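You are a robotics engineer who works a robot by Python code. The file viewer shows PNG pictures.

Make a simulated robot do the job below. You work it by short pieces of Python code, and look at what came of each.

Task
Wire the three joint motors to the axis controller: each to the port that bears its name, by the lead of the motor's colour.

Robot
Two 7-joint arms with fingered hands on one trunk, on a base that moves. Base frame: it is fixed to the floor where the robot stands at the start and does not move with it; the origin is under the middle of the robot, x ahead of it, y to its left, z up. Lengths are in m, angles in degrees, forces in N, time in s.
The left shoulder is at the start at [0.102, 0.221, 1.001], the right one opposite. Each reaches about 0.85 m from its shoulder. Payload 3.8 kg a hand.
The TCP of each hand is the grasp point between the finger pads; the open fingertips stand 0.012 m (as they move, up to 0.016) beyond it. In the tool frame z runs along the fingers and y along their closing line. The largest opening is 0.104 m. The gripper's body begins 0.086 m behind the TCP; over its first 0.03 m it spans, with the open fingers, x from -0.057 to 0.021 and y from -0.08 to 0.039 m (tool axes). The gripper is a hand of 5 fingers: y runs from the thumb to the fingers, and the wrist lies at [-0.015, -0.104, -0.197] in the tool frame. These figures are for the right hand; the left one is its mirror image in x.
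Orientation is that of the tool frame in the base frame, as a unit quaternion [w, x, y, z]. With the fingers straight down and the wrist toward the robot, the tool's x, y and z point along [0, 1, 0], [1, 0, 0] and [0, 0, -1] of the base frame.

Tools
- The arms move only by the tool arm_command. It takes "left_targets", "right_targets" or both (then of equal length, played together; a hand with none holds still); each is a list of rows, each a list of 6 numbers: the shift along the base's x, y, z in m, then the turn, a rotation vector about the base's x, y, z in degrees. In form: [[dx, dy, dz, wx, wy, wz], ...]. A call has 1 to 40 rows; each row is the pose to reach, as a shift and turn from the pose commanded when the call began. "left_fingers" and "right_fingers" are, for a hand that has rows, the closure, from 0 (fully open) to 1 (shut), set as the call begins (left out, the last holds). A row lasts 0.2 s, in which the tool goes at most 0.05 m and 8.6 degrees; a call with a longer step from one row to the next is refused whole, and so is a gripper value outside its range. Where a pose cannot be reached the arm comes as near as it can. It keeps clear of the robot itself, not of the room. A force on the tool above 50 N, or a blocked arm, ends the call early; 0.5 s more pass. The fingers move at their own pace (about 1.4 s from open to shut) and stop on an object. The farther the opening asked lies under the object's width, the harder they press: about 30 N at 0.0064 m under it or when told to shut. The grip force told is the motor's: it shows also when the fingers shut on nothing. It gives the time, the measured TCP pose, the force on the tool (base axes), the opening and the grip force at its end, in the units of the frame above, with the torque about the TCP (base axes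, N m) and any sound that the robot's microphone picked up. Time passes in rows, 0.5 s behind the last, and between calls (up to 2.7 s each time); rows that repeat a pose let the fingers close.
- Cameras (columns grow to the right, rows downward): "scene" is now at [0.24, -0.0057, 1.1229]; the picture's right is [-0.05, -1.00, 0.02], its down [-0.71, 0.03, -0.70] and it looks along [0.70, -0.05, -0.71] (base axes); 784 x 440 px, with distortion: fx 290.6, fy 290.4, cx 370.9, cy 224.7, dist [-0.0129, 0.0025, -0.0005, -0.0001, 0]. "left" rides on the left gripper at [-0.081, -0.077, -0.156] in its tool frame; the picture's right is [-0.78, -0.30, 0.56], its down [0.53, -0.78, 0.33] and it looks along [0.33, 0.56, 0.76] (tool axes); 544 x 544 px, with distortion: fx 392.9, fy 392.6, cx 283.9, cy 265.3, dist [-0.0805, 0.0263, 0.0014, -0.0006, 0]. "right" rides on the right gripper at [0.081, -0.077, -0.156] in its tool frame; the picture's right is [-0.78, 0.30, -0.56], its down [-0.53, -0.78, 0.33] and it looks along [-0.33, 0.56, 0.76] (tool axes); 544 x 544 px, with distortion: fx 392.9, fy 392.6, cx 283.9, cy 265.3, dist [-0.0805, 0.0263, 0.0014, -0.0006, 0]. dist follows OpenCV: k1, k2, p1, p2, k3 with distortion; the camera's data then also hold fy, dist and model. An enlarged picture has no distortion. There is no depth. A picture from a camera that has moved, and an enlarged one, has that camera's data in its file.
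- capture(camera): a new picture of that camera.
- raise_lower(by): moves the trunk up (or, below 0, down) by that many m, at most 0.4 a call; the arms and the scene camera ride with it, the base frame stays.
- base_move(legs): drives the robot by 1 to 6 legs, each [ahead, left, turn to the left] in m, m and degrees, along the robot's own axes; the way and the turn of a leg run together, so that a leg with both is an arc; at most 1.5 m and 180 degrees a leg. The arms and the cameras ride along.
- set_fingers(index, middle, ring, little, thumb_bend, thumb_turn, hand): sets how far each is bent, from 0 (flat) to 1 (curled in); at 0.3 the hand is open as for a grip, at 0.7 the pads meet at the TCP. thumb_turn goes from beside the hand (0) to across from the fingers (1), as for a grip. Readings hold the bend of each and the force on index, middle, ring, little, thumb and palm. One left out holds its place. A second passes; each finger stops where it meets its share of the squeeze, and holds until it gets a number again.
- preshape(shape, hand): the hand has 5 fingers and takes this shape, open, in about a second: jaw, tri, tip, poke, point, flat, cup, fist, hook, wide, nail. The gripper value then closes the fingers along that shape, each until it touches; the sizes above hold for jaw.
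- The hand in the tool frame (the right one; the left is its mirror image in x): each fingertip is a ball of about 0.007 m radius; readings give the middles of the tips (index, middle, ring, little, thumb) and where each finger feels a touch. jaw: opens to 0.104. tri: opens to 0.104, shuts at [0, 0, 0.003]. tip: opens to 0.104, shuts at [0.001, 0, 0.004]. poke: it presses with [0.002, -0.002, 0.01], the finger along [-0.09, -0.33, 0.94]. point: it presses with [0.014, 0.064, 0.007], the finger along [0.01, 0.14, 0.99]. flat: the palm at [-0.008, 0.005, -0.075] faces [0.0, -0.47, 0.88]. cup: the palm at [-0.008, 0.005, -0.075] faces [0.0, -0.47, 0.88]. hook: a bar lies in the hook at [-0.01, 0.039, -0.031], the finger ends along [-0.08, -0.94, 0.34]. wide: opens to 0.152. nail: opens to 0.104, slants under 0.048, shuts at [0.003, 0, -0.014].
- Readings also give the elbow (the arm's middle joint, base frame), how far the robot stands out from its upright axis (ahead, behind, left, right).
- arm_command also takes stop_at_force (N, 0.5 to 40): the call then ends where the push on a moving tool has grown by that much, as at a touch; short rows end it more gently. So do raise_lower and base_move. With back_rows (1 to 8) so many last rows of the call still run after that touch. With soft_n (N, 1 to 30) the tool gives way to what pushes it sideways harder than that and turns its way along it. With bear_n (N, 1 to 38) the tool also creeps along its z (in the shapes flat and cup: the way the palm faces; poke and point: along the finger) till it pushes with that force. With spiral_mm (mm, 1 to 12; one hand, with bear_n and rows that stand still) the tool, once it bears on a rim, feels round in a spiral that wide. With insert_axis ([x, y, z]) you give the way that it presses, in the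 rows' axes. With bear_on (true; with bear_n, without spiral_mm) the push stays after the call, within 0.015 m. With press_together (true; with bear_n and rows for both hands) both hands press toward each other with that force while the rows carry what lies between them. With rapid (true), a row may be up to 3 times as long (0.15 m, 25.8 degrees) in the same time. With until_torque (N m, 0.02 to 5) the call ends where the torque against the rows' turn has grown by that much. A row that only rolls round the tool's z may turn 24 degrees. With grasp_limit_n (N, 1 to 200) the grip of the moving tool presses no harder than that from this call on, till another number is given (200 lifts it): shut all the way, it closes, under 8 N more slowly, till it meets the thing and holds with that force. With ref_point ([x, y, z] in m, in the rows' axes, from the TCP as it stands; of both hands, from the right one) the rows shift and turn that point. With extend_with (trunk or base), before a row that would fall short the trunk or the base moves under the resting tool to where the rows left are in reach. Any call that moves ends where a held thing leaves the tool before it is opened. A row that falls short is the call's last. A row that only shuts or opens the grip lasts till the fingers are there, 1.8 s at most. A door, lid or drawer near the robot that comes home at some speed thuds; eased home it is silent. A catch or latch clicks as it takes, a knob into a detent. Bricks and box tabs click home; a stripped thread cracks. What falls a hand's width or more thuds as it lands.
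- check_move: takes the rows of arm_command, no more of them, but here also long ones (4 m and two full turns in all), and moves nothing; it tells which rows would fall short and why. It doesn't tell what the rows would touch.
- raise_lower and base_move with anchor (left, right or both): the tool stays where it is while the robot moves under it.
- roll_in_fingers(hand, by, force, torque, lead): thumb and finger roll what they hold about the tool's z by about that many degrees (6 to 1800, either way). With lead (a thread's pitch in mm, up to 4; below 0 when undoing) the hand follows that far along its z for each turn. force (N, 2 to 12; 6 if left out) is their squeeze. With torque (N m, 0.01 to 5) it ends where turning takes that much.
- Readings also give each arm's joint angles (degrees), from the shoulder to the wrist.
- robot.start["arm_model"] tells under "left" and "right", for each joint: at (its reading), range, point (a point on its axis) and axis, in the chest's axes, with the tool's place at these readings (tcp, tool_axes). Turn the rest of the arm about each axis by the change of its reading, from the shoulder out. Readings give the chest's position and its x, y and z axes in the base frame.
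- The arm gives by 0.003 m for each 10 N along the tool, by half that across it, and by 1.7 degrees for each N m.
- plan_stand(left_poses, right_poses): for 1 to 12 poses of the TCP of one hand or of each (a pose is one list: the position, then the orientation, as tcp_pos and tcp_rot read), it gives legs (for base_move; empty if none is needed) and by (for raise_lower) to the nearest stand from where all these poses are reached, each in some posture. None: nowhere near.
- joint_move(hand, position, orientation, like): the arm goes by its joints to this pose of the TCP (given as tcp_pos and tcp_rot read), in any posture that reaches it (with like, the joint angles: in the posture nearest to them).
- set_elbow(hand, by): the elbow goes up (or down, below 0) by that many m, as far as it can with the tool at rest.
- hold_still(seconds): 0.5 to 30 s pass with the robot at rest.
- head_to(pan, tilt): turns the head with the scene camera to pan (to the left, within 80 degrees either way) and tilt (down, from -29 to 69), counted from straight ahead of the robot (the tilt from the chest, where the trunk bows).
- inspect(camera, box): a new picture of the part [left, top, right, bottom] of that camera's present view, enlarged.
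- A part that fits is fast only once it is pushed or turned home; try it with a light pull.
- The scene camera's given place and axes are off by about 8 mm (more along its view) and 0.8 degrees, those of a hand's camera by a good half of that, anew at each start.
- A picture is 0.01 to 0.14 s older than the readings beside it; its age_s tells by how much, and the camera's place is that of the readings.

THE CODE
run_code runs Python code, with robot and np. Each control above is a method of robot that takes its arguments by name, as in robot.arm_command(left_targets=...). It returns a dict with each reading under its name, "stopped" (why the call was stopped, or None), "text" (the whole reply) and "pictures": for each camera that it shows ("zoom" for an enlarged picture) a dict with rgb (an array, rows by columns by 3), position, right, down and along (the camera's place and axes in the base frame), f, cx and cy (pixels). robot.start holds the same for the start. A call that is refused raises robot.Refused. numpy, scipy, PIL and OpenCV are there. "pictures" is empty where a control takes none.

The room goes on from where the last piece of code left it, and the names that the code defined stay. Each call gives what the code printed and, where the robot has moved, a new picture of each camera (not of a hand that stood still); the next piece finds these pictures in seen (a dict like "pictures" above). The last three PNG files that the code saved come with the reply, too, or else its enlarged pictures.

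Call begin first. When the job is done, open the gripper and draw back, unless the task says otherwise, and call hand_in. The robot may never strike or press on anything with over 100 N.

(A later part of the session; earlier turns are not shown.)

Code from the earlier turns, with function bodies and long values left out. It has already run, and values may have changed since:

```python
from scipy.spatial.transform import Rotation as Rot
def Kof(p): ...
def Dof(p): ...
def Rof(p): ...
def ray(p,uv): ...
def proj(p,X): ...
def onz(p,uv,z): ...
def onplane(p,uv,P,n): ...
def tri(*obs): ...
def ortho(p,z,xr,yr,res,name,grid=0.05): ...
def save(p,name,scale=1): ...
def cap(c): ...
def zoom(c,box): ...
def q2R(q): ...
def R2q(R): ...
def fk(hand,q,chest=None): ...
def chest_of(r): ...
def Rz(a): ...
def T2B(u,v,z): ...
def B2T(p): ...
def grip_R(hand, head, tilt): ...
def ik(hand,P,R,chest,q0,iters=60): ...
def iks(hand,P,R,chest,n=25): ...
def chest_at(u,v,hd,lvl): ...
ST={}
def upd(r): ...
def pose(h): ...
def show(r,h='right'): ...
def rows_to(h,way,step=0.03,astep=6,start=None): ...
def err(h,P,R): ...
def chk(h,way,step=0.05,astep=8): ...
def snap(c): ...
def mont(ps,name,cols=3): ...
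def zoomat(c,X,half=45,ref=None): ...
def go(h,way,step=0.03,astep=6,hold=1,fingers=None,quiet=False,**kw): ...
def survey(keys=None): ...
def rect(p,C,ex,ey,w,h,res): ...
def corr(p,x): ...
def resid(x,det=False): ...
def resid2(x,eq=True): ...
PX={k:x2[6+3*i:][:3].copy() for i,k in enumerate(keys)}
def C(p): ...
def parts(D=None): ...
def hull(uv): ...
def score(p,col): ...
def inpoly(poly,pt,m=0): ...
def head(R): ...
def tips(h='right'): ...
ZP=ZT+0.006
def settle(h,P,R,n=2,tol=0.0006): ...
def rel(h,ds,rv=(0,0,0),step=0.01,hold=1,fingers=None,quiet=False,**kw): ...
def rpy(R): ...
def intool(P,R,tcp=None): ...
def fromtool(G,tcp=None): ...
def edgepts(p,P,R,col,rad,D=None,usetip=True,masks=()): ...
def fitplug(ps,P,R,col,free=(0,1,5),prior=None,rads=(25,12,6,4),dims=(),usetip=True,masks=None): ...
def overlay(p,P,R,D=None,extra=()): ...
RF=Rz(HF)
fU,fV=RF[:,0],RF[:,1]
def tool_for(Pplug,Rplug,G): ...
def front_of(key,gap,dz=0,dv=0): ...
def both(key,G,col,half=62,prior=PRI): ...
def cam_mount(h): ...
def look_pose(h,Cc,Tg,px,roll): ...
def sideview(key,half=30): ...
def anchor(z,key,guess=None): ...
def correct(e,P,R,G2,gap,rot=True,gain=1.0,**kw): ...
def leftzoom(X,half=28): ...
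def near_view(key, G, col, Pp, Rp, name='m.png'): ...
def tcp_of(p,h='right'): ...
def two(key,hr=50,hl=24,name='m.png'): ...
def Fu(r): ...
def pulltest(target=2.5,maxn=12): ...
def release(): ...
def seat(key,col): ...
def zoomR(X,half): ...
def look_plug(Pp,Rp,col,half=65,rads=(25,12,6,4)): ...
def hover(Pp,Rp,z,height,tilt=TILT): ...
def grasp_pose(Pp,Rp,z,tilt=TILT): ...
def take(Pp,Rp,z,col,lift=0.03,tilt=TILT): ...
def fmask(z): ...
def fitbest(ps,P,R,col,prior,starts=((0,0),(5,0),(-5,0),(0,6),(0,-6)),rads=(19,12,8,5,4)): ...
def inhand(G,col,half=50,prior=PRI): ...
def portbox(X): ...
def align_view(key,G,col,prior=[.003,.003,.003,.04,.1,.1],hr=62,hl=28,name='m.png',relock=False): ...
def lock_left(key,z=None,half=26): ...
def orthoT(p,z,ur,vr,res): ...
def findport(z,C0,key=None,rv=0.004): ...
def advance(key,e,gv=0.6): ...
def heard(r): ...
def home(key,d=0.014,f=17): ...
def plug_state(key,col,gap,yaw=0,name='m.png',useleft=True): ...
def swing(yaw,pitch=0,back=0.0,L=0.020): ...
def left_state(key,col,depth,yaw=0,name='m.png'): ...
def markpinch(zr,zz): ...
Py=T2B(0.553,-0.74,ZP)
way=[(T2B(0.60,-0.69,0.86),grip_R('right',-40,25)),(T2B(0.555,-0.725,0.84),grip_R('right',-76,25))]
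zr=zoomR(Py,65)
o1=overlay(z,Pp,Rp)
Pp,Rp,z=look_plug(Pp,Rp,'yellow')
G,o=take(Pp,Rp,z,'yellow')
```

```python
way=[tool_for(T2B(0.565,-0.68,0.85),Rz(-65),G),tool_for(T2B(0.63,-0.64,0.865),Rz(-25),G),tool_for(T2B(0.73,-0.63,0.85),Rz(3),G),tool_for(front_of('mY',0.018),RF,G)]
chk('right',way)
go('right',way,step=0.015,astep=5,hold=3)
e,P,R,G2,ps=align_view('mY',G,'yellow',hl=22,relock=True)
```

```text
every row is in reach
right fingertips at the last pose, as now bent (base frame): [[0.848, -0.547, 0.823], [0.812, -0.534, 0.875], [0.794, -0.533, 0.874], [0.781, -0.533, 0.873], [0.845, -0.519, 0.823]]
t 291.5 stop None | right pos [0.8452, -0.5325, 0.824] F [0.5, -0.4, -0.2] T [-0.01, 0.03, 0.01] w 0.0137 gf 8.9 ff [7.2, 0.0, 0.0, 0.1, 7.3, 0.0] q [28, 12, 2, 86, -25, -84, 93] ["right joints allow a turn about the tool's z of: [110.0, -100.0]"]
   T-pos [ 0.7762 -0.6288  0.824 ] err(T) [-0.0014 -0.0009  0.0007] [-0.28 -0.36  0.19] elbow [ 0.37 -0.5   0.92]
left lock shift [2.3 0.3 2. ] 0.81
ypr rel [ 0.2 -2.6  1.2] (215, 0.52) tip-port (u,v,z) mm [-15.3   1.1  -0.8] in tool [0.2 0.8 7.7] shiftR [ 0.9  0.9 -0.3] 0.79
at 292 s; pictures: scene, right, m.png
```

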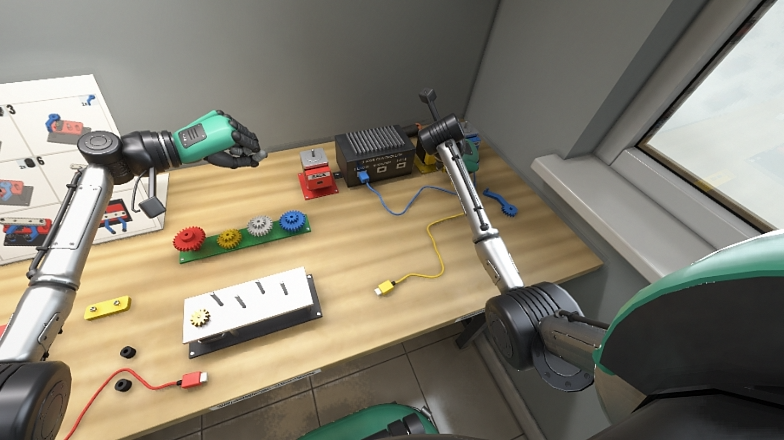

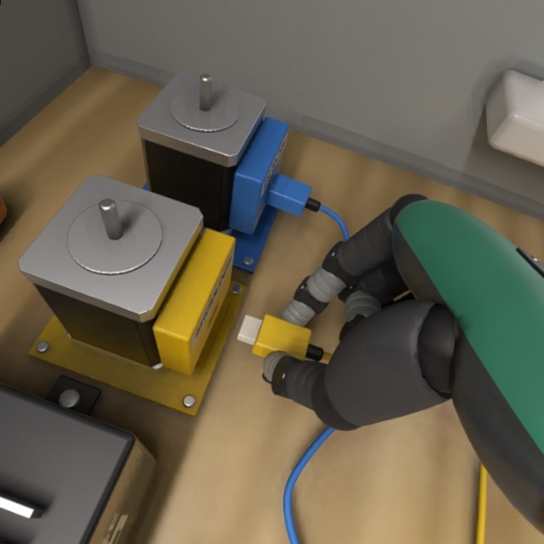

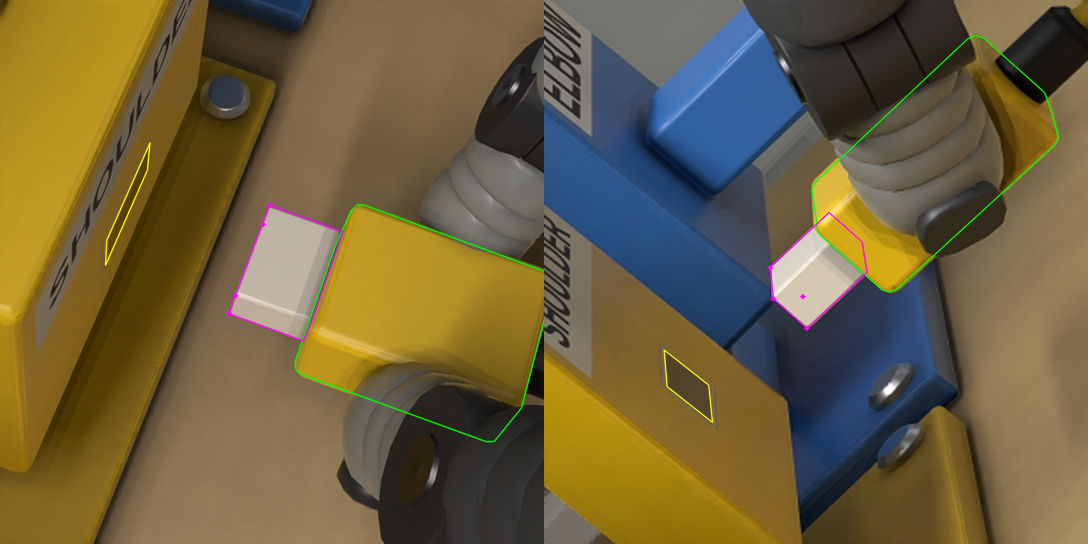

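```python
def correct(e,P,R,G2,gap,yaw=-1.5,pitch=-1.5,**kw):
    T=P+R[:,0]*0.0215;Rt=R@G2[1].T;Pt=P-Rt@G2[0]
    Rw=RF@Rot.from_euler('ZY',[yaw,pitch],degrees=True).as_matrix()
    rv=Rot.from_matrix(Rw@R.T).as_rotvec()
    d=RF@(np.array([-gap-e[0],-e[1],-e[2]]))
    dP=(T+d)+Rot.from_rotvec(rv).as_matrix()@(Pt-T)-Pt
    print('move',(RF.T@dP*1000).round(1),np.degrees(RF.T@rv).round(1))
    return rel('right',dP,rv=np.degrees(rv),step=0.005,hold=2,quiet=True,**kw)
G=G2
correct(e,P,R,G2,0.012)
e,P,R,G2,ps=align_view('mY',G,'yellow',hl=22,hr=56,name='m0.png')
if abs(e[1])<0.0012 and abs(e[2])<0.0012:
    G=G2;advance('mY',e)
```

```text
move [ 3.5 -0.2  1.3] [-1.2  1.1 -1.7]
ypr rel [-1.5 -1.8 -0.1] (223, 0.47) tip-port (u,v,z) mm [-11.1   0.3   0.7] in tool [0.4 0.6 7.4] shiftR [ 1.3 -0.5  0.4] 0.76
t 296.4 stop stopped in row 11 (right hand): the force on the tool changed by as much as was asked; the commanded pose now lies on the row's line, as far along as the tool got | right pos [0.8636, -0.5305, 0.8248] F [-2.4, -0.5, -0.6] T [0.04, 0.01, 0.0] w 0.0143 gf 20.0 ff [18.5, 0.0, 0.0, 0.0, 18.7, 0.0] q [33, 12, -1, 79, -27, -84, 95] ["right joints allow a turn about the tool's z of: [90.0, -100.0]", "stopped in row 11 (right hand): the force on the tool changed by as much as was asked; the commanded pose now lies on the row's line, as far along as the tool got"]
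   T-pos [ 0.7947 -0.629   0.8248] F(T) [-2.4 -0.2 -0.6]
at 296 s; pictures: scene, right, m0.png, m.png
```

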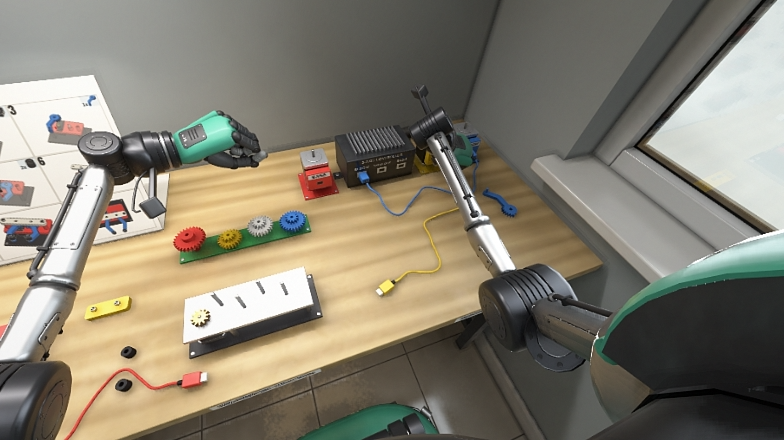

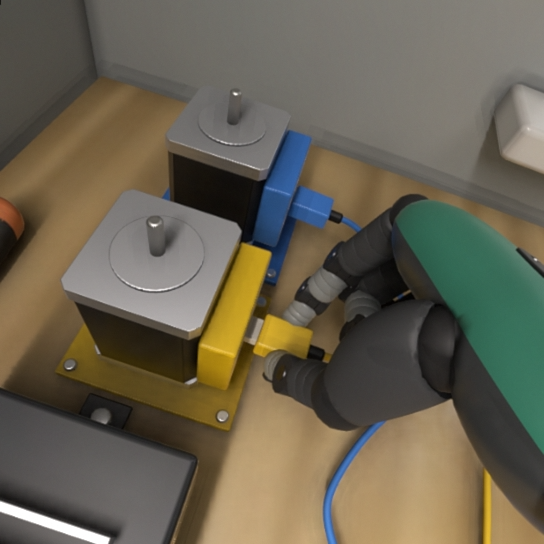

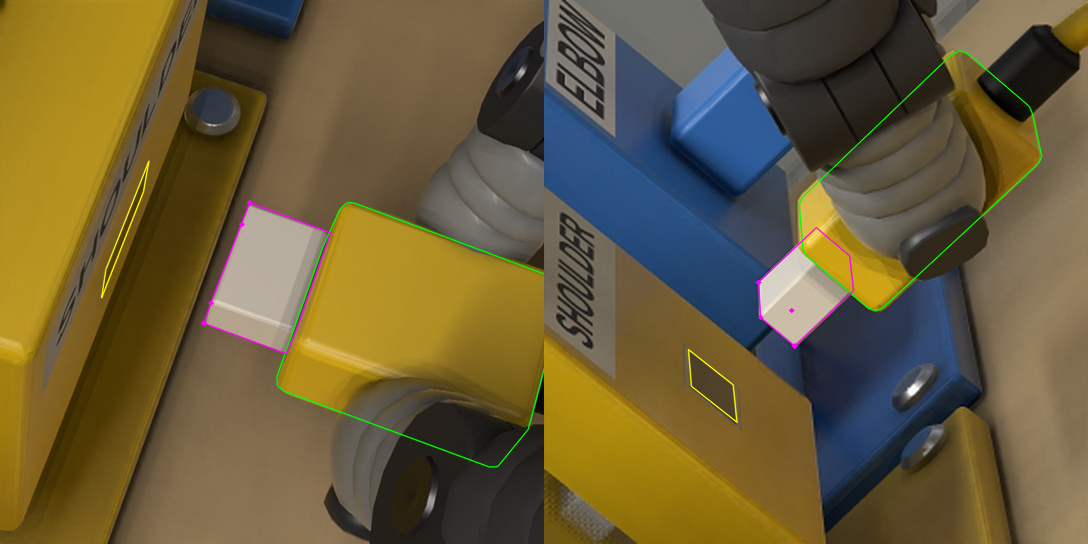

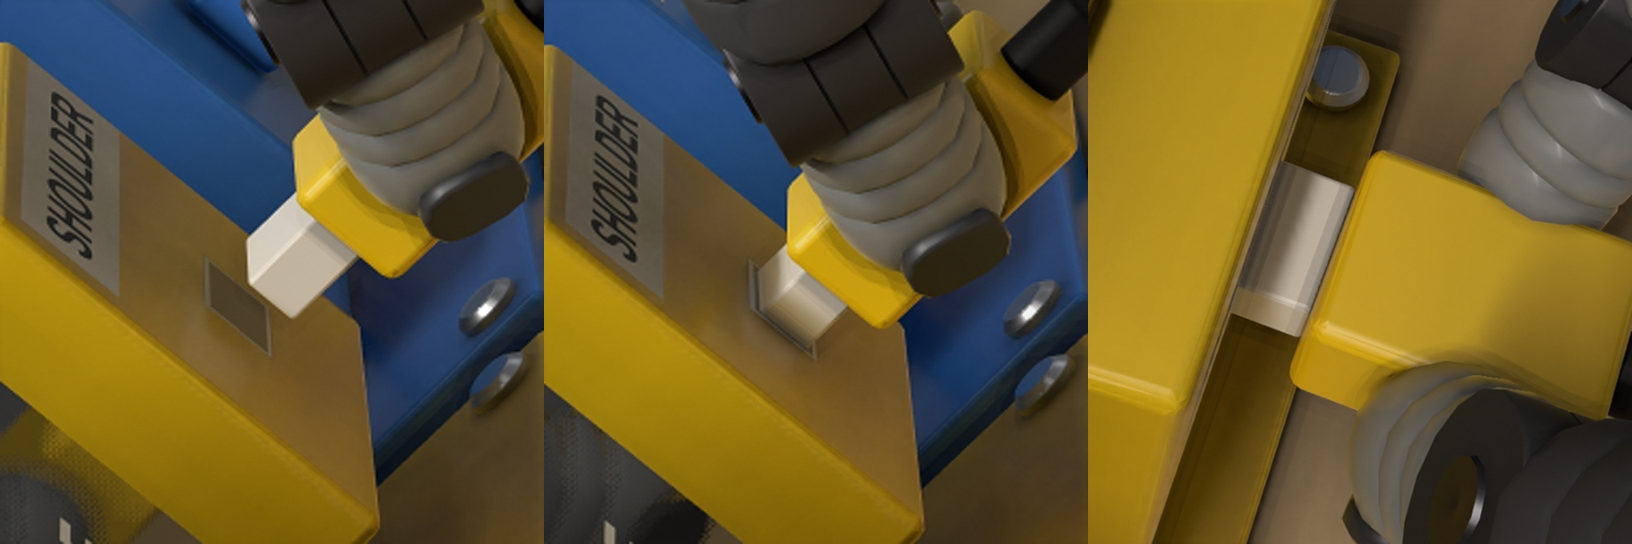

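```python
r=home('mY',0.014,11);print(ST['right_fingertips'])
```

```text
t 299.3 stop stopped in row 12 (right hand): the force on the tool changed by as much as was asked; the commanded pose now lies on the row's line, as far along as the tool got | right pos [0.8681, -0.5317, 0.8255] F [-8.4, -1.0, 1.1] T [-0.01, 0.04, -0.03] w 0.0124 gf 29.9 ff [28.1, 0.1, 0.0, 0.0, 28.7, 0.0] q [35, 12, -1, 77, -28, -84, 95] ["right joints allow a turn about the tool's z of: [80.0, -100.0]", "stopped in row 12 (right hand): the force on the tool changed by as much as was asked; the commanded pose now lies on the row's line, as far along as the tool got"]
   T-pos [ 0.799  -0.6307  0.8255] F(T) [-8.5  0.   1.1]
[]
[[0.001, 0.0128, 0.0024], [-0.0079, -0.0026, -0.0586], [-0.0252, -0.0036, -0.0649], [-0.0372, -0.0063, -0.0699], [0.0005, -0.012, 0.0031]]
at 299 s; pictures: scene, right, m.png
```

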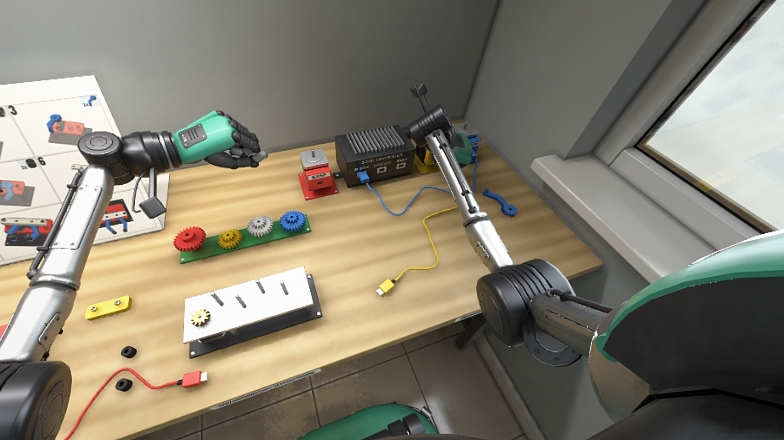

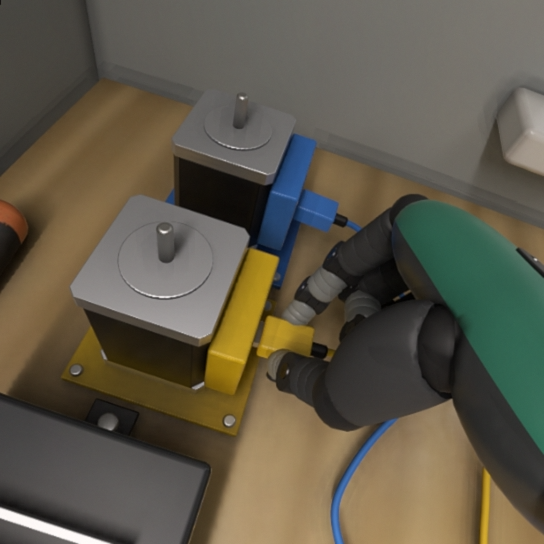

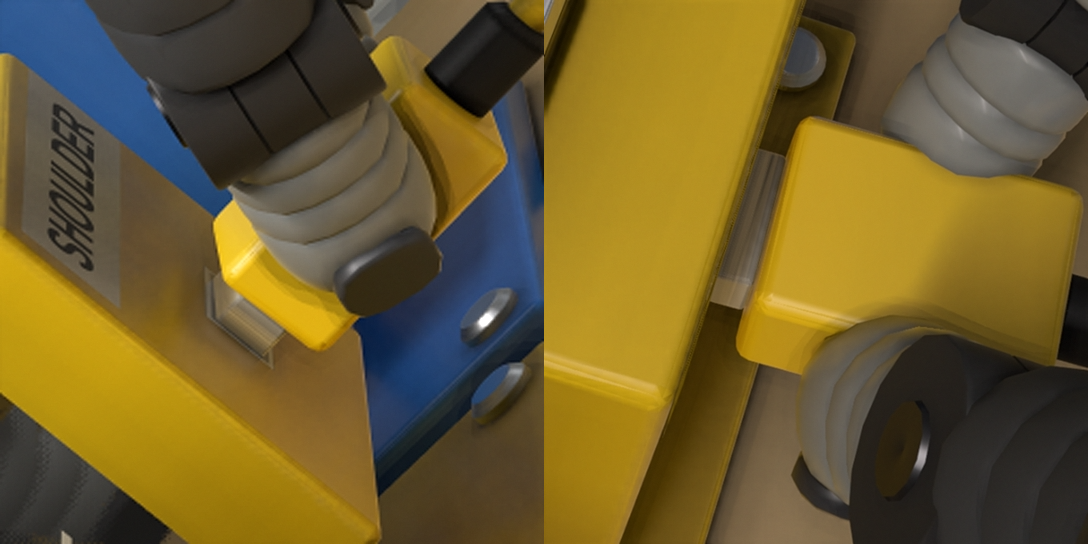

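```python
swing(-3.5,-1,0.0005)
r=home('mY',0.010,11);print(ST['right_fingertips'])
```

```text
t 300.4 stop None | right pos [0.8673, -0.5305, 0.8261] F [-6.9, -0.1, 0.5] T [0.01, 0.02, 0.0] w 0.0125 gf 30.4 ff [28.6, 0.0, 0.0, 0.0, 28.3, 0.0] q [35, 12, -2, 76, -28, -86, 100] ["right joints allow a turn about the tool's z of: [90.0, -110.0]"]
   T-pos [ 0.7984 -0.6295  0.8261] F(T) [-6.6  0.4  1.1]
t 303.0 stop None | right pos [0.8741, -0.5291, 0.8254] F [-16.4, -1.4, 0.6] T [0.0, 0.06, 0.02] w 0.0125 gf 29.5 ff [28.7, 0.1, 0.0, 0.0, 28.8, 0.0] q [37, 12, -3, 74, -29, -85, 100] ["right joints allow a turn about the tool's z of: [70.0, -110.0]", 'heard: snap']
   T-pos [ 0.8053 -0.6289  0.8254] F(T) [-17.    0.3   1.4]
['heard: snap']
[[-0.0005, 0.0139, 0.0044], [-0.0079, -0.0026, -0.0586], [-0.0252, -0.0036, -0.0649], [-0.0372, -0.0063, -0.0699], [-0.0013, -0.0122, 0.0023]]
at 303 s; pictures: scene, right, m.png
```

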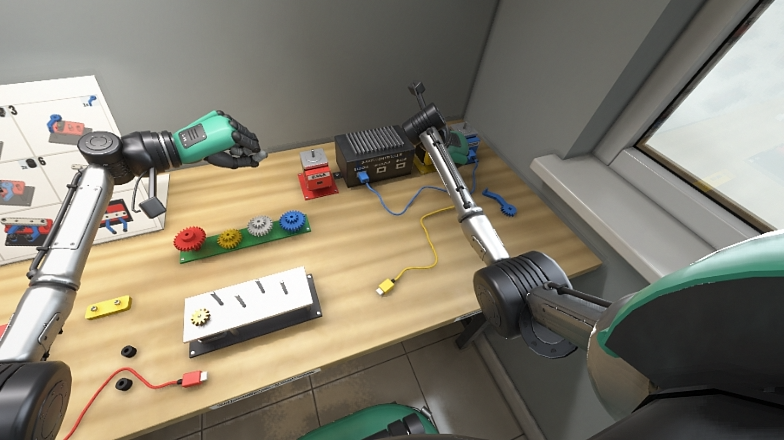

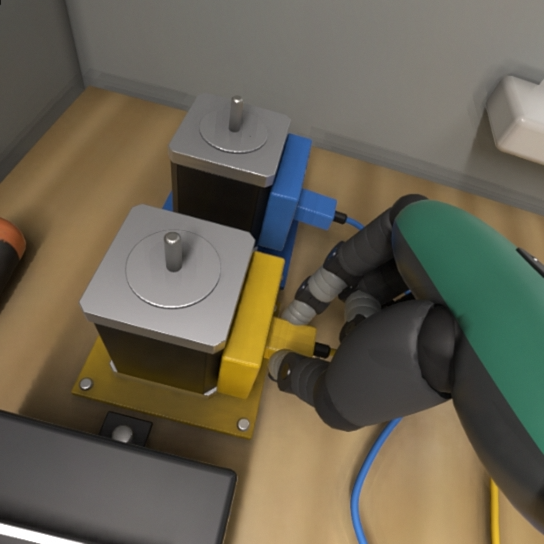

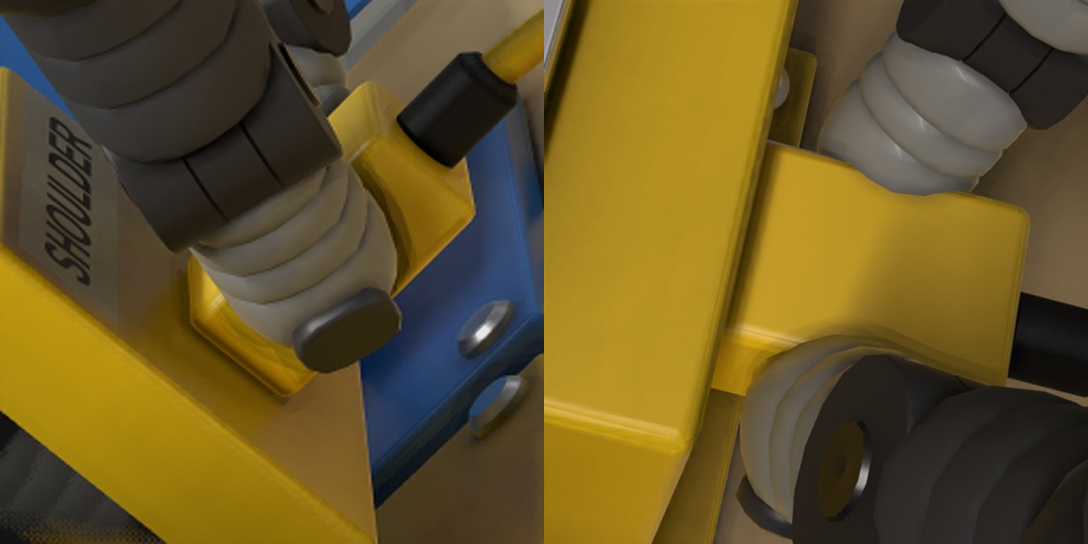

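```python
pulltest(2.0)
release()
z1=leftzoom(PX['mY']-fU*0.01,16);zr=zoomR(PX['mY']-fU*0.01,45);mont([z1,zr],'m0.png')
ps_=cap('scene');A=onz(ps_,(378,293),ZP);B=onz(ps_,(393,282),ZP);print(B2T(A),B2T(B),np.degrees(np.arctan2(*(A-B)[[1,0]])))
```

```text
back 3.0 mm F [-14.   -1.7   0.5] []
back 6.0 mm F [-9.5 -2.1 -0.4] []
back 8.2 mm F [-5.5 -0.9  0.1] []
back 9.7 mm F [-4.1 -0.5  0. ] []
back 10.9 mm F [-2.  -0.2 -0.8] []
back 11.7 mm F [-2.1  0.2 -0.4] []
back 12.6 mm F [1.  0.7 0.6] []
back 13.2 mm F [1.9 1.6 0.8] []
back 13.8 mm F [ 5.1  0.5 -0.1] []
[-3.4 -1.   0.2]
[ 1.8 -2.1 -0.2]
[ 0.5 -0.9 -0.1] 0.0331
t 319.6 stop None | right pos [0.8437, -0.532, 0.8761] F [-0.2, -0.4, -1.1] T [0.0, 0.03, 0.03] w 0.0331 gf 0.1 ff [0.1, 0.0, 0.0, 0.0, 0.1, 0.1] q [33, 13, 0, 89, -28, -94, 94] ["right joints allow a turn about the tool's z of: [110.0, -110.0]"]
   T-pos [ 0.7748 -0.6282  0.8761] F(T) [-0.2 -0.4 -1.1]
[ 0.5343 -0.361   0.787 ] [ 0.5465 -0.3968  0.787 ] 115.56205536063162
at 320 s; pictures: scene, right, m0.png
```

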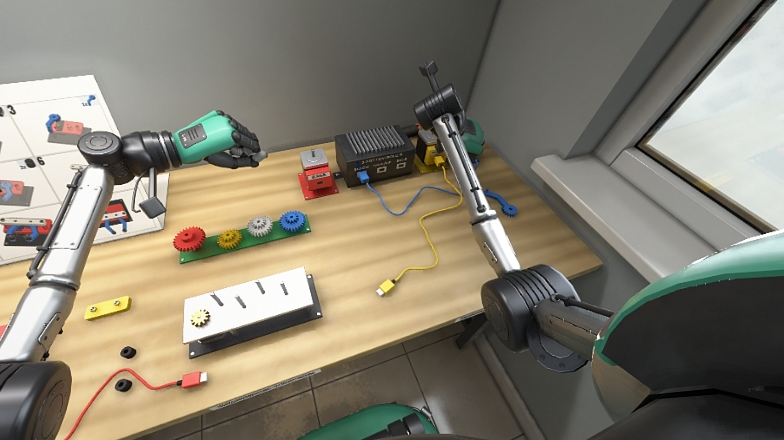

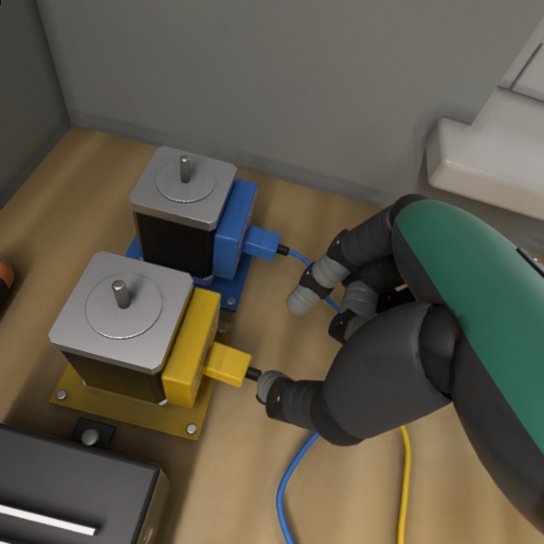

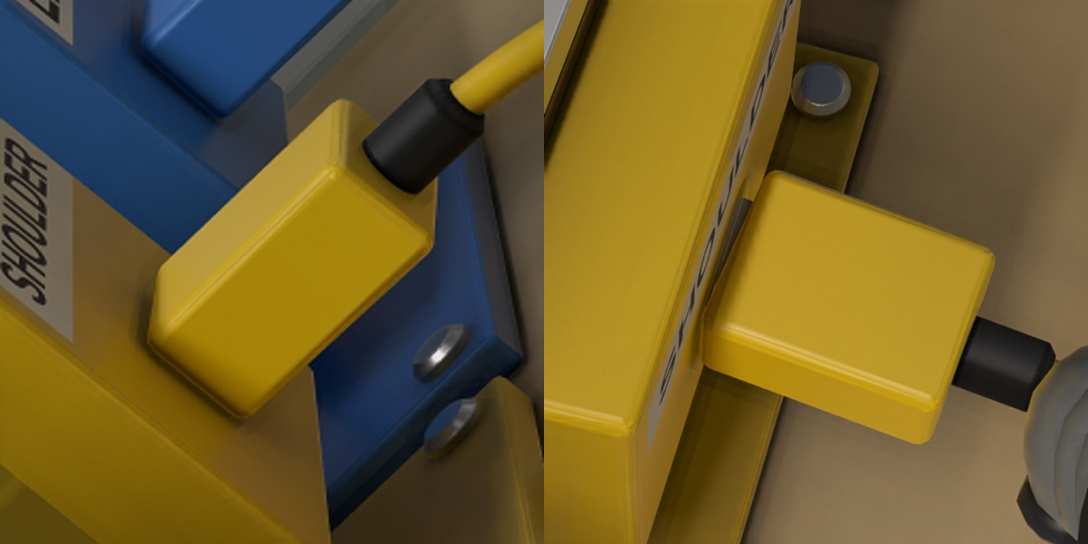

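```python
Py=T2B(0.532,-0.372,ZP)
way=[(T2B(0.70,-0.55,0.88),grip_R('right',45,25)),(T2B(0.62,-0.45,0.87),grip_R('right',90,25))]
chk('right',way+[(T2B(0.535,-0.378,0.84),grip_R('right',116,25)),grasp_pose(Py,Rz(116),0.792)])
go('right',way,step=0.025,astep=6,hold=1)
go('right',[(T2B(0.535,-0.378,0.84),grip_R('right',116,25))],step=0.02,astep=5,hold=3);print(ST['stands out'])
zr=zoomR(Py,65)
```

```text
every row is in reach
right fingertips at the last pose, as now bent (base frame): [[0.594, -0.297, 0.788], [0.582, -0.337, 0.83], [0.587, -0.354, 0.831], [0.592, -0.366, 0.832], [0.551, -0.319, 0.789]]
t 323.4 stop None | right pos [0.6688, -0.3747, 0.8684] F [-0.2, -0.2, 0.1] T [0.02, 0.02, 0.0] w 0.0331 gf 0.0 ff [0.0, 0.0, 0.1, 0.0, 0.0, 0.1] q [-7, 32, 9, 129, 42, -71, 30] ["right joints allow a turn about the tool's z of: [60.0, -210.0]"]
   T-pos [ 0.6197 -0.4513  0.8684] err(T) [0.0003 0.0013 0.0016] [ 0.01  0.18 -0.04] elbow [ 0.2  -0.6   0.93]
t 325.3 stop None | right pos [0.5744, -0.3137, 0.8381] F [-0.1, 0.6, 0.0] T [-0.01, 0.01, 0.0] w 0.0331 gf 0.1 ff [0.0, 0.1, 0.0, 0.0, 0.0, 0.1] q [-17, 36, 4, 135, 55, -66, 10] ["right joints allow a turn about the tool's z of: [70.0, -200.0]"]
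   T-pos [ 0.5332 -0.3795  0.8381] err(T) [0.0018 0.0015 0.0019] [ 0.12 -0.03  0.2 ] elbow [ 0.16 -0.61  0.95]
[0.665, 0.386, 0.339, 0.468]
at 325 s; pictures: scene, right, 529_zoom.png
```

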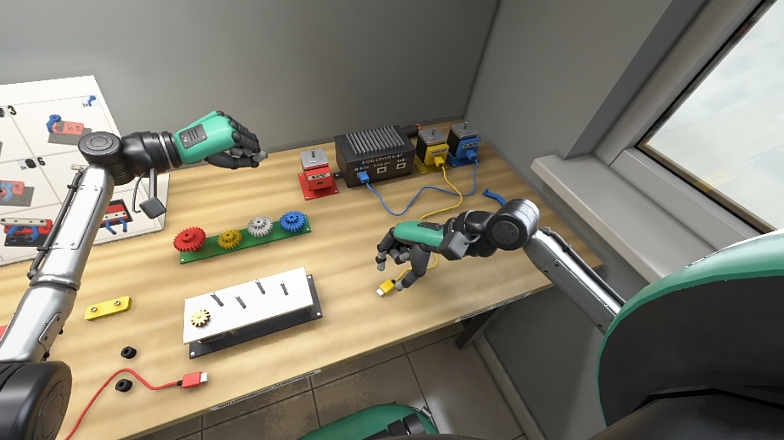

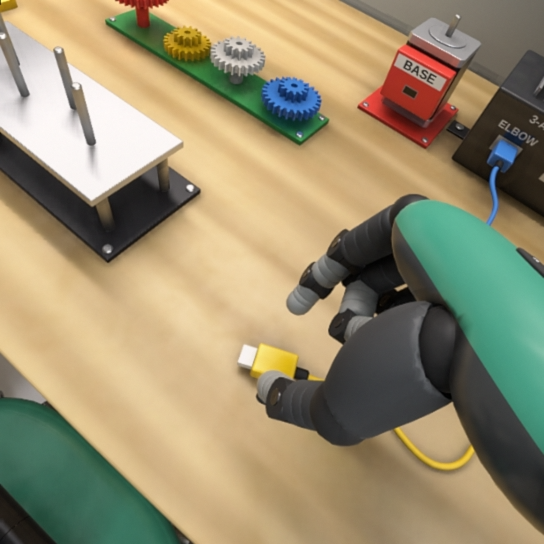

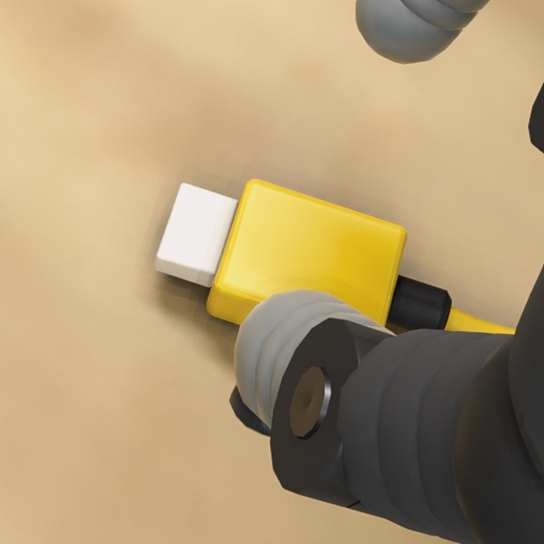

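```python
Pp,Rp,z=look_plug(onz(zr,(305,268),ZP),Rz(119),'yellow');o1=overlay(z,Pp,Rp)
hover(Pp,Rp,z,0.808)
Pp,Rp,z=look_plug(Pp,Rp,'yellow');o2=overlay(z,Pp,Rp)
d=grasp_pose(Pp,Rp,0.808)[0]-z['tcp'][0];print(d)
assert np.linalg.norm(d)<0.005
G,o=take(Pp,Rp,z,'yellow');mont([o1,o2,o],'m.png')
```

```text
plug [ 0.5354 -0.3759  0.787 ] 118.1 (101, 0.41)
move [  4.8  -1.2 -30.5] [0.1 0.  2.3]
t 326.6 stop None | right pos [0.5813, -0.3131, 0.8069] F [-0.4, -0.2, -0.1] T [-0.03, 0.01, 0.01] w 0.0331 gf 0.1 ff [0.1, 0.0, 0.0, 0.0, 0.1, 0.0] q [-16, 36, 1, 129, 56, -63, 5] ["right joints allow a turn about the tool's z of: [80.0, -190.0]"]
   T-pos [ 0.5401 -0.3797  0.8069] F(T) [-0.2 -0.2 -0.4]
plug [ 0.5359 -0.3758  0.787 ] 118.7 (118, 0.44)
[-0.0016 -0.0011  0.0004]
move [-1.8 -0.9 -8.6] [ 0.2 -0.   0.5]
t 327.3 stop None | right pos [0.5789, -0.3143, 0.7978] F [0.1, 0.5, 0.3] T [0.0, -0.05, -0.01] w 0.0331 gf 0.1 ff [0.0, 0.0, 0.1, 0.1, 0.1, 0.0] q [-17, 36, 1, 128, 57, -62, 2] ["right joints allow a turn about the tool's z of: [80.0, -190.0]"]
   T-pos [ 0.5376 -0.3806  0.7978] F(T) [ 0.5  0.  -0. ]
t 329.7 stop stopped in row 9 (right hand): the force on the tool changed by as much as was asked; the commanded pose now lies on the row's line, as far along as the tool got | right pos [0.5788, -0.3134, 0.793] F [0.3, -0.3, 1.1] T [0.01, 0.01, 0.01] w 0.0335 gf 0.2 ff [0.1, 0.0, 0.0, 0.1, 1.2, 0.0] q [-16, 35, 1, 127, 57, -61, 2] ["right joints allow a turn about the tool's z of: [90.0, -190.0]", "stopped in row 9 (right hand): the force on the tool changed by as much as was asked; the commanded pose now lies on the row's line, as far along as the tool got"]
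   T-pos [ 0.5376 -0.3797  0.793 ] F(T) [ 0.3 -0.3  1.1]
[None, None, None, None, [-0.0044, -0.0264, 0.012]]
t 332.2 stop None | right pos [0.5791, -0.3141, 0.7943] F [1.5, -0.1, -1.2] T [0.02, -0.04, 0.01] w 0.014 gf 19.9 ff [18.7, 0.0, 0.1, 0.0, 18.7, 0.0] q [-17, 35, 1, 127, 57, -61, 2] ["right joints allow a turn about the tool's z of: [90.0, -190.0]"]
   T-pos [ 0.5378 -0.3805  0.7943] F(T) [-0.1 -0.1 -0. ]
[[-0.0002, 0.0094, 0.0031], None, None, None, [-0.0004, -0.0087, 0.0012]]
t 333.7 stop None | right pos [0.5795, -0.3146, 0.8237] F [0.0, -0.2, -0.8] T [0.02, 0.01, 0.01] w 0.014 gf 20.1 ff [18.6, 0.0, 0.0, 0.0, 18.7, 0.0] q [-16, 37, 3, 131, 58, -64, 5] ["right joints allow a turn about the tool's z of: [80.0, -200.0]"]
   T-pos [ 0.5382 -0.381   0.8237] F(T) [-0.1 -0.4 -0.1]
plug [ 0.535  -0.3775  0.8169] ypr [120.4   0.3   2.4] (165, 0.28) in tool [0.1 0.6 7.8] [1.8 0.5 2.5]
at 334 s; pictures: scene, right, m.png
```

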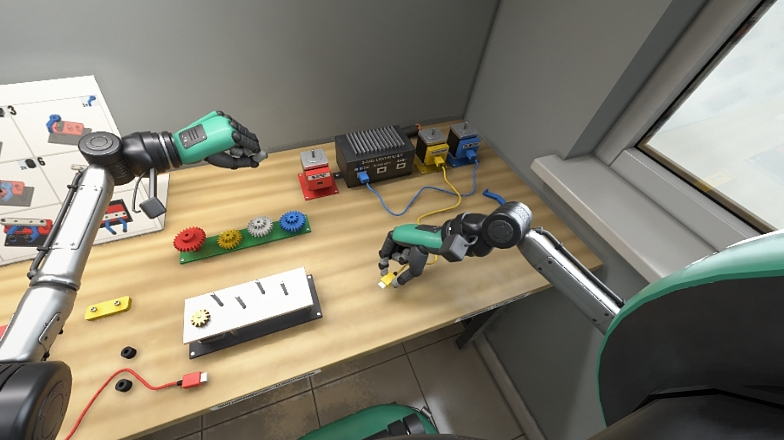

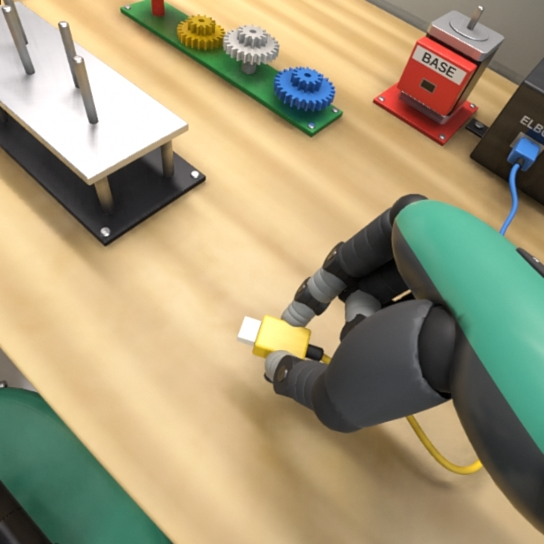

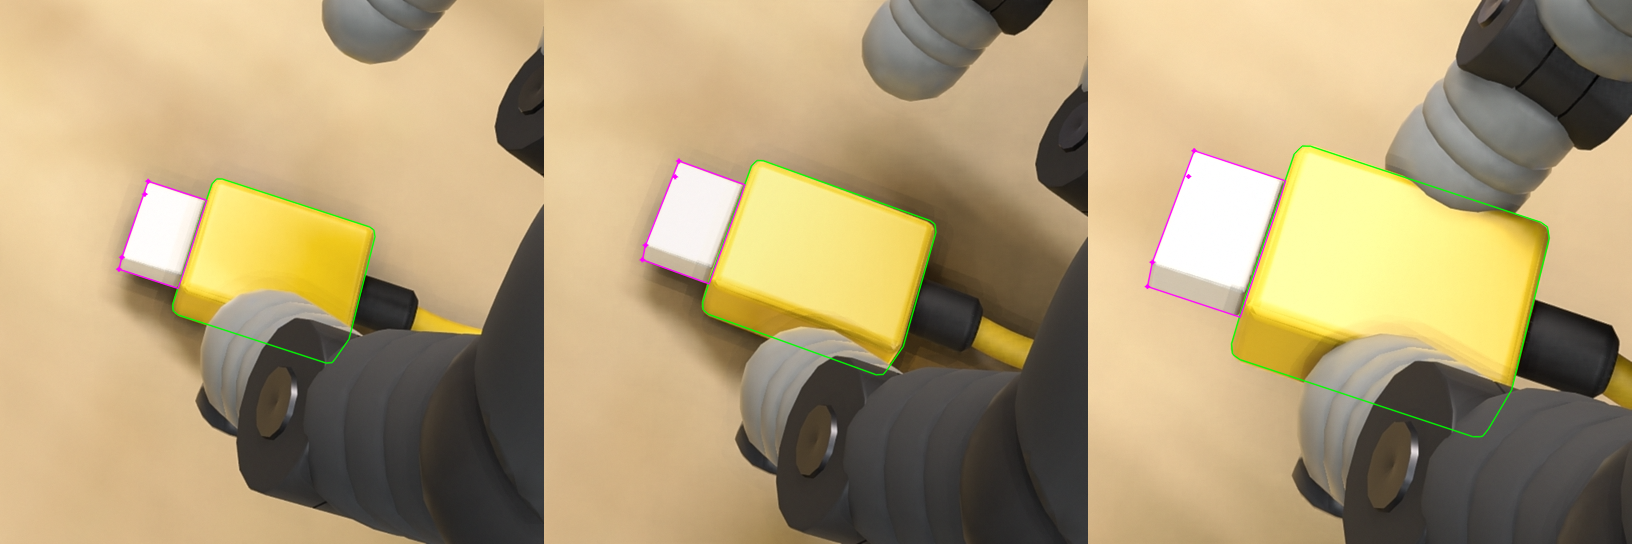

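```python
way=[tool_for(T2B(0.58,-0.39,0.85),Rz(95),G),tool_for(T2B(0.66,-0.43,0.855),Rz(55),G),tool_for(T2B(0.74,-0.47,0.84),Rz(14),G),tool_for(front_of('cS',0.018),RF,G)]
chk('right',way)
go('right',way,step=0.015,astep=5,hold=3)
e,P,R,G2,ps=align_view('cS',G,'yellow',hl=26,relock=True)
```

```text
every row is in reach
right fingertips at the last pose, as now bent (base frame): [[0.829, -0.391, 0.823], [0.792, -0.377, 0.875], [0.774, -0.376, 0.873], [0.761, -0.376, 0.872], [0.825, -0.364, 0.823]]
t 339.6 stop None | right pos [0.824, -0.3774, 0.825] F [-0.5, 0.5, 0.3] T [-0.03, 0.02, 0.01] w 0.014 gf 20.0 ff [18.5, 0.1, 0.0, 0.0, 18.4, 0.0] q [31, 8, -21, 87, -30, -98, 110] ["right joints allow a turn about the tool's z of: [110.0, -130.0]"]
   T-pos [ 0.7735 -0.4723  0.825 ] err(T) [ 0.0019 -0.0016  0.0004] [-0.04 -0.24 -0.46] elbow [ 0.38 -0.46  0.92]
left lock shift [ 0.3  0.2 -0.2] 0.89
ypr rel [-0.3 -2.3 -1.1] (203, 0.4) tip-port (u,v,z) mm [-19.4   2.2  -0.2] in tool [0.2 0.7 8.6] shiftR [ 0.7  0.9 -0.3] 0.87
at 340 s; pictures: scene, right, m.png
```

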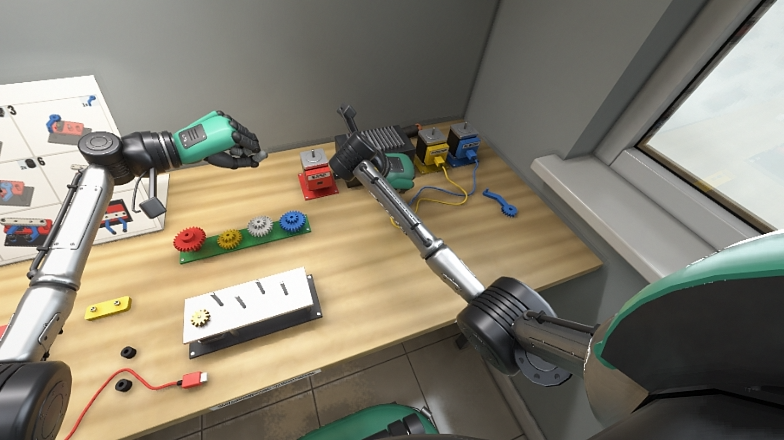

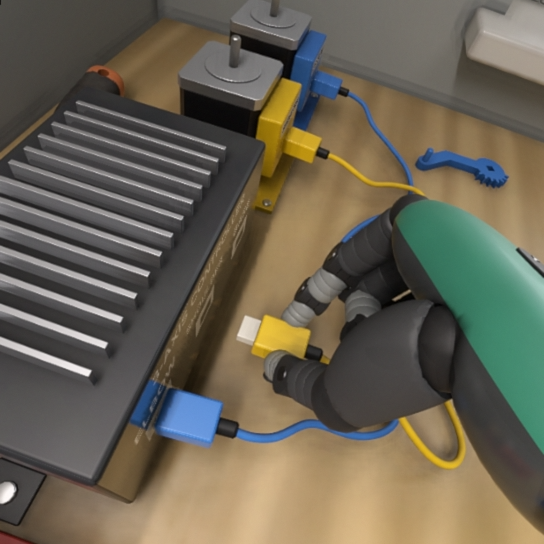

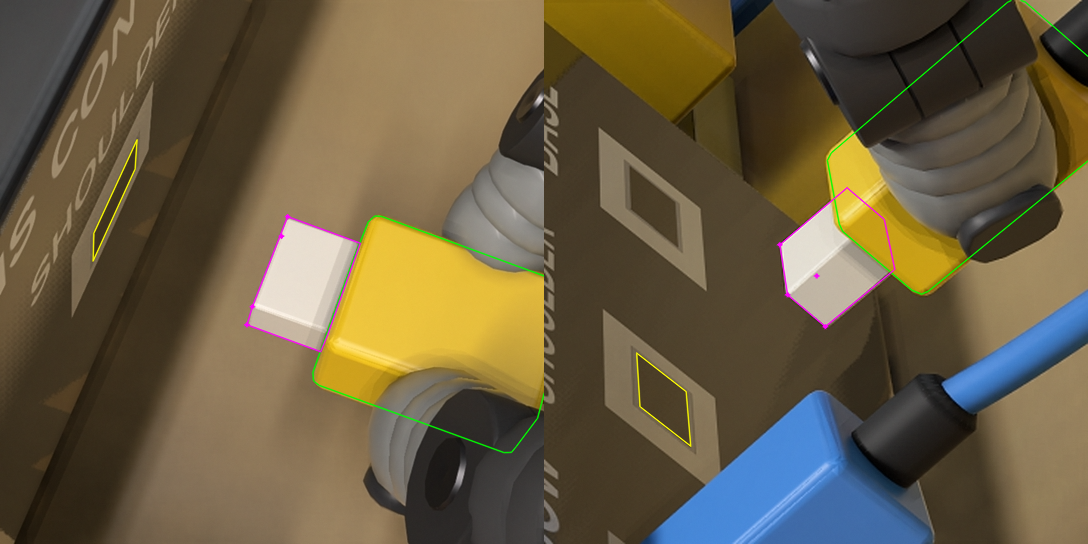

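```python
G=G2
correct(e,P,R,G2,0.013)
e,P,R,G2,ps=align_view('cS',G,'yellow',hl=26,hr=56,name='m0.png')
if abs(e[1])<0.0012 and abs(e[2])<0.0012:
    G=G2;advance('cS',e)
```

```text
move [ 6.6 -1.8  0.6] [ 1.1  0.8 -1.1]
ypr rel [-2.6 -1.  -0.4] (225, 0.43) tip-port (u,v,z) mm [-12.4  -1.3  -0.6] in tool [0.  0.8 9.2] shiftR [ 1.7 -0.5  0.4] 0.77
at 341 s; pictures: scene, right, m0.png
```

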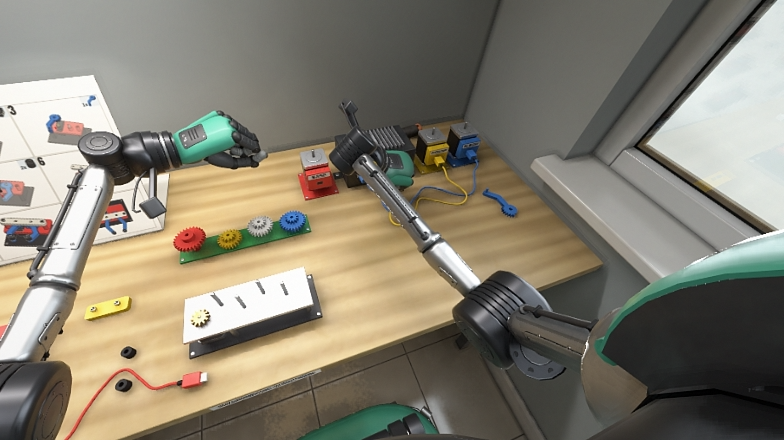

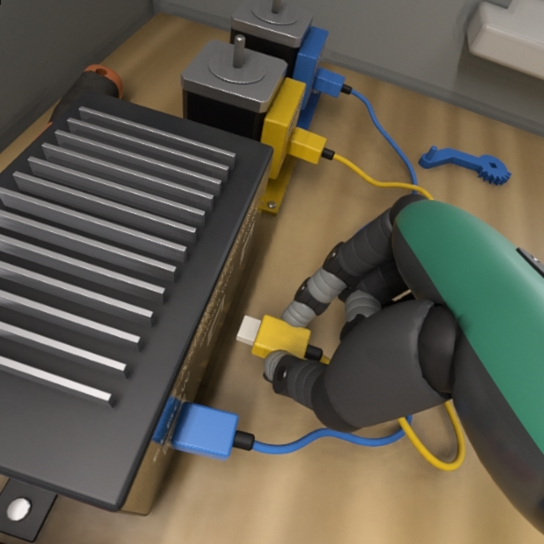

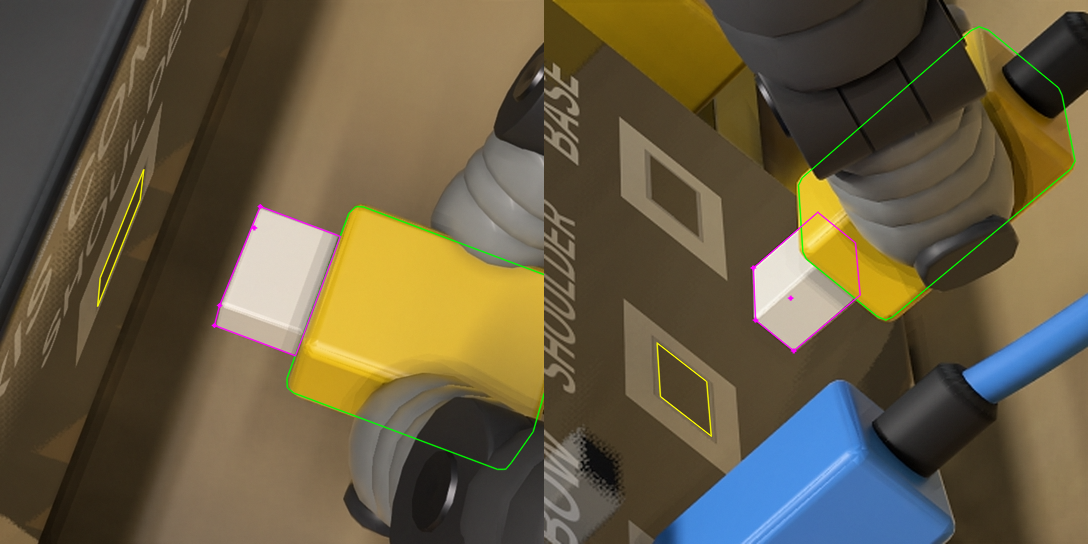

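```python
G=G2;advance('cS',e,gv=0.9)
```

```text
t 344.0 stop stopped in row 8 (right hand): the force on the tool changed by as much as was asked; the commanded pose now lies on the row's line, as far along as the tool got | right pos [0.8448, -0.3772, 0.8263] F [-2.6, -1.4, -1.1] T [0.0, 0.04, -0.01] w 0.0139 gf 19.8 ff [19.3, 0.1, 0.0, 0.0, 18.3, 0.1] q [36, 6, -20, 80, -30, -97, 111] ["right joints allow a turn about the tool's z of: [90.0, -130.0]", "stopped in row 8 (right hand): the force on the tool changed by as much as was asked; the commanded pose now lies on the row's line, as far along as the tool got"]
   T-pos [ 0.7942 -0.4746  0.8263] F(T) [-2.7 -1.1 -1.1]
at 344 s; pictures: scene, right, m.png
```

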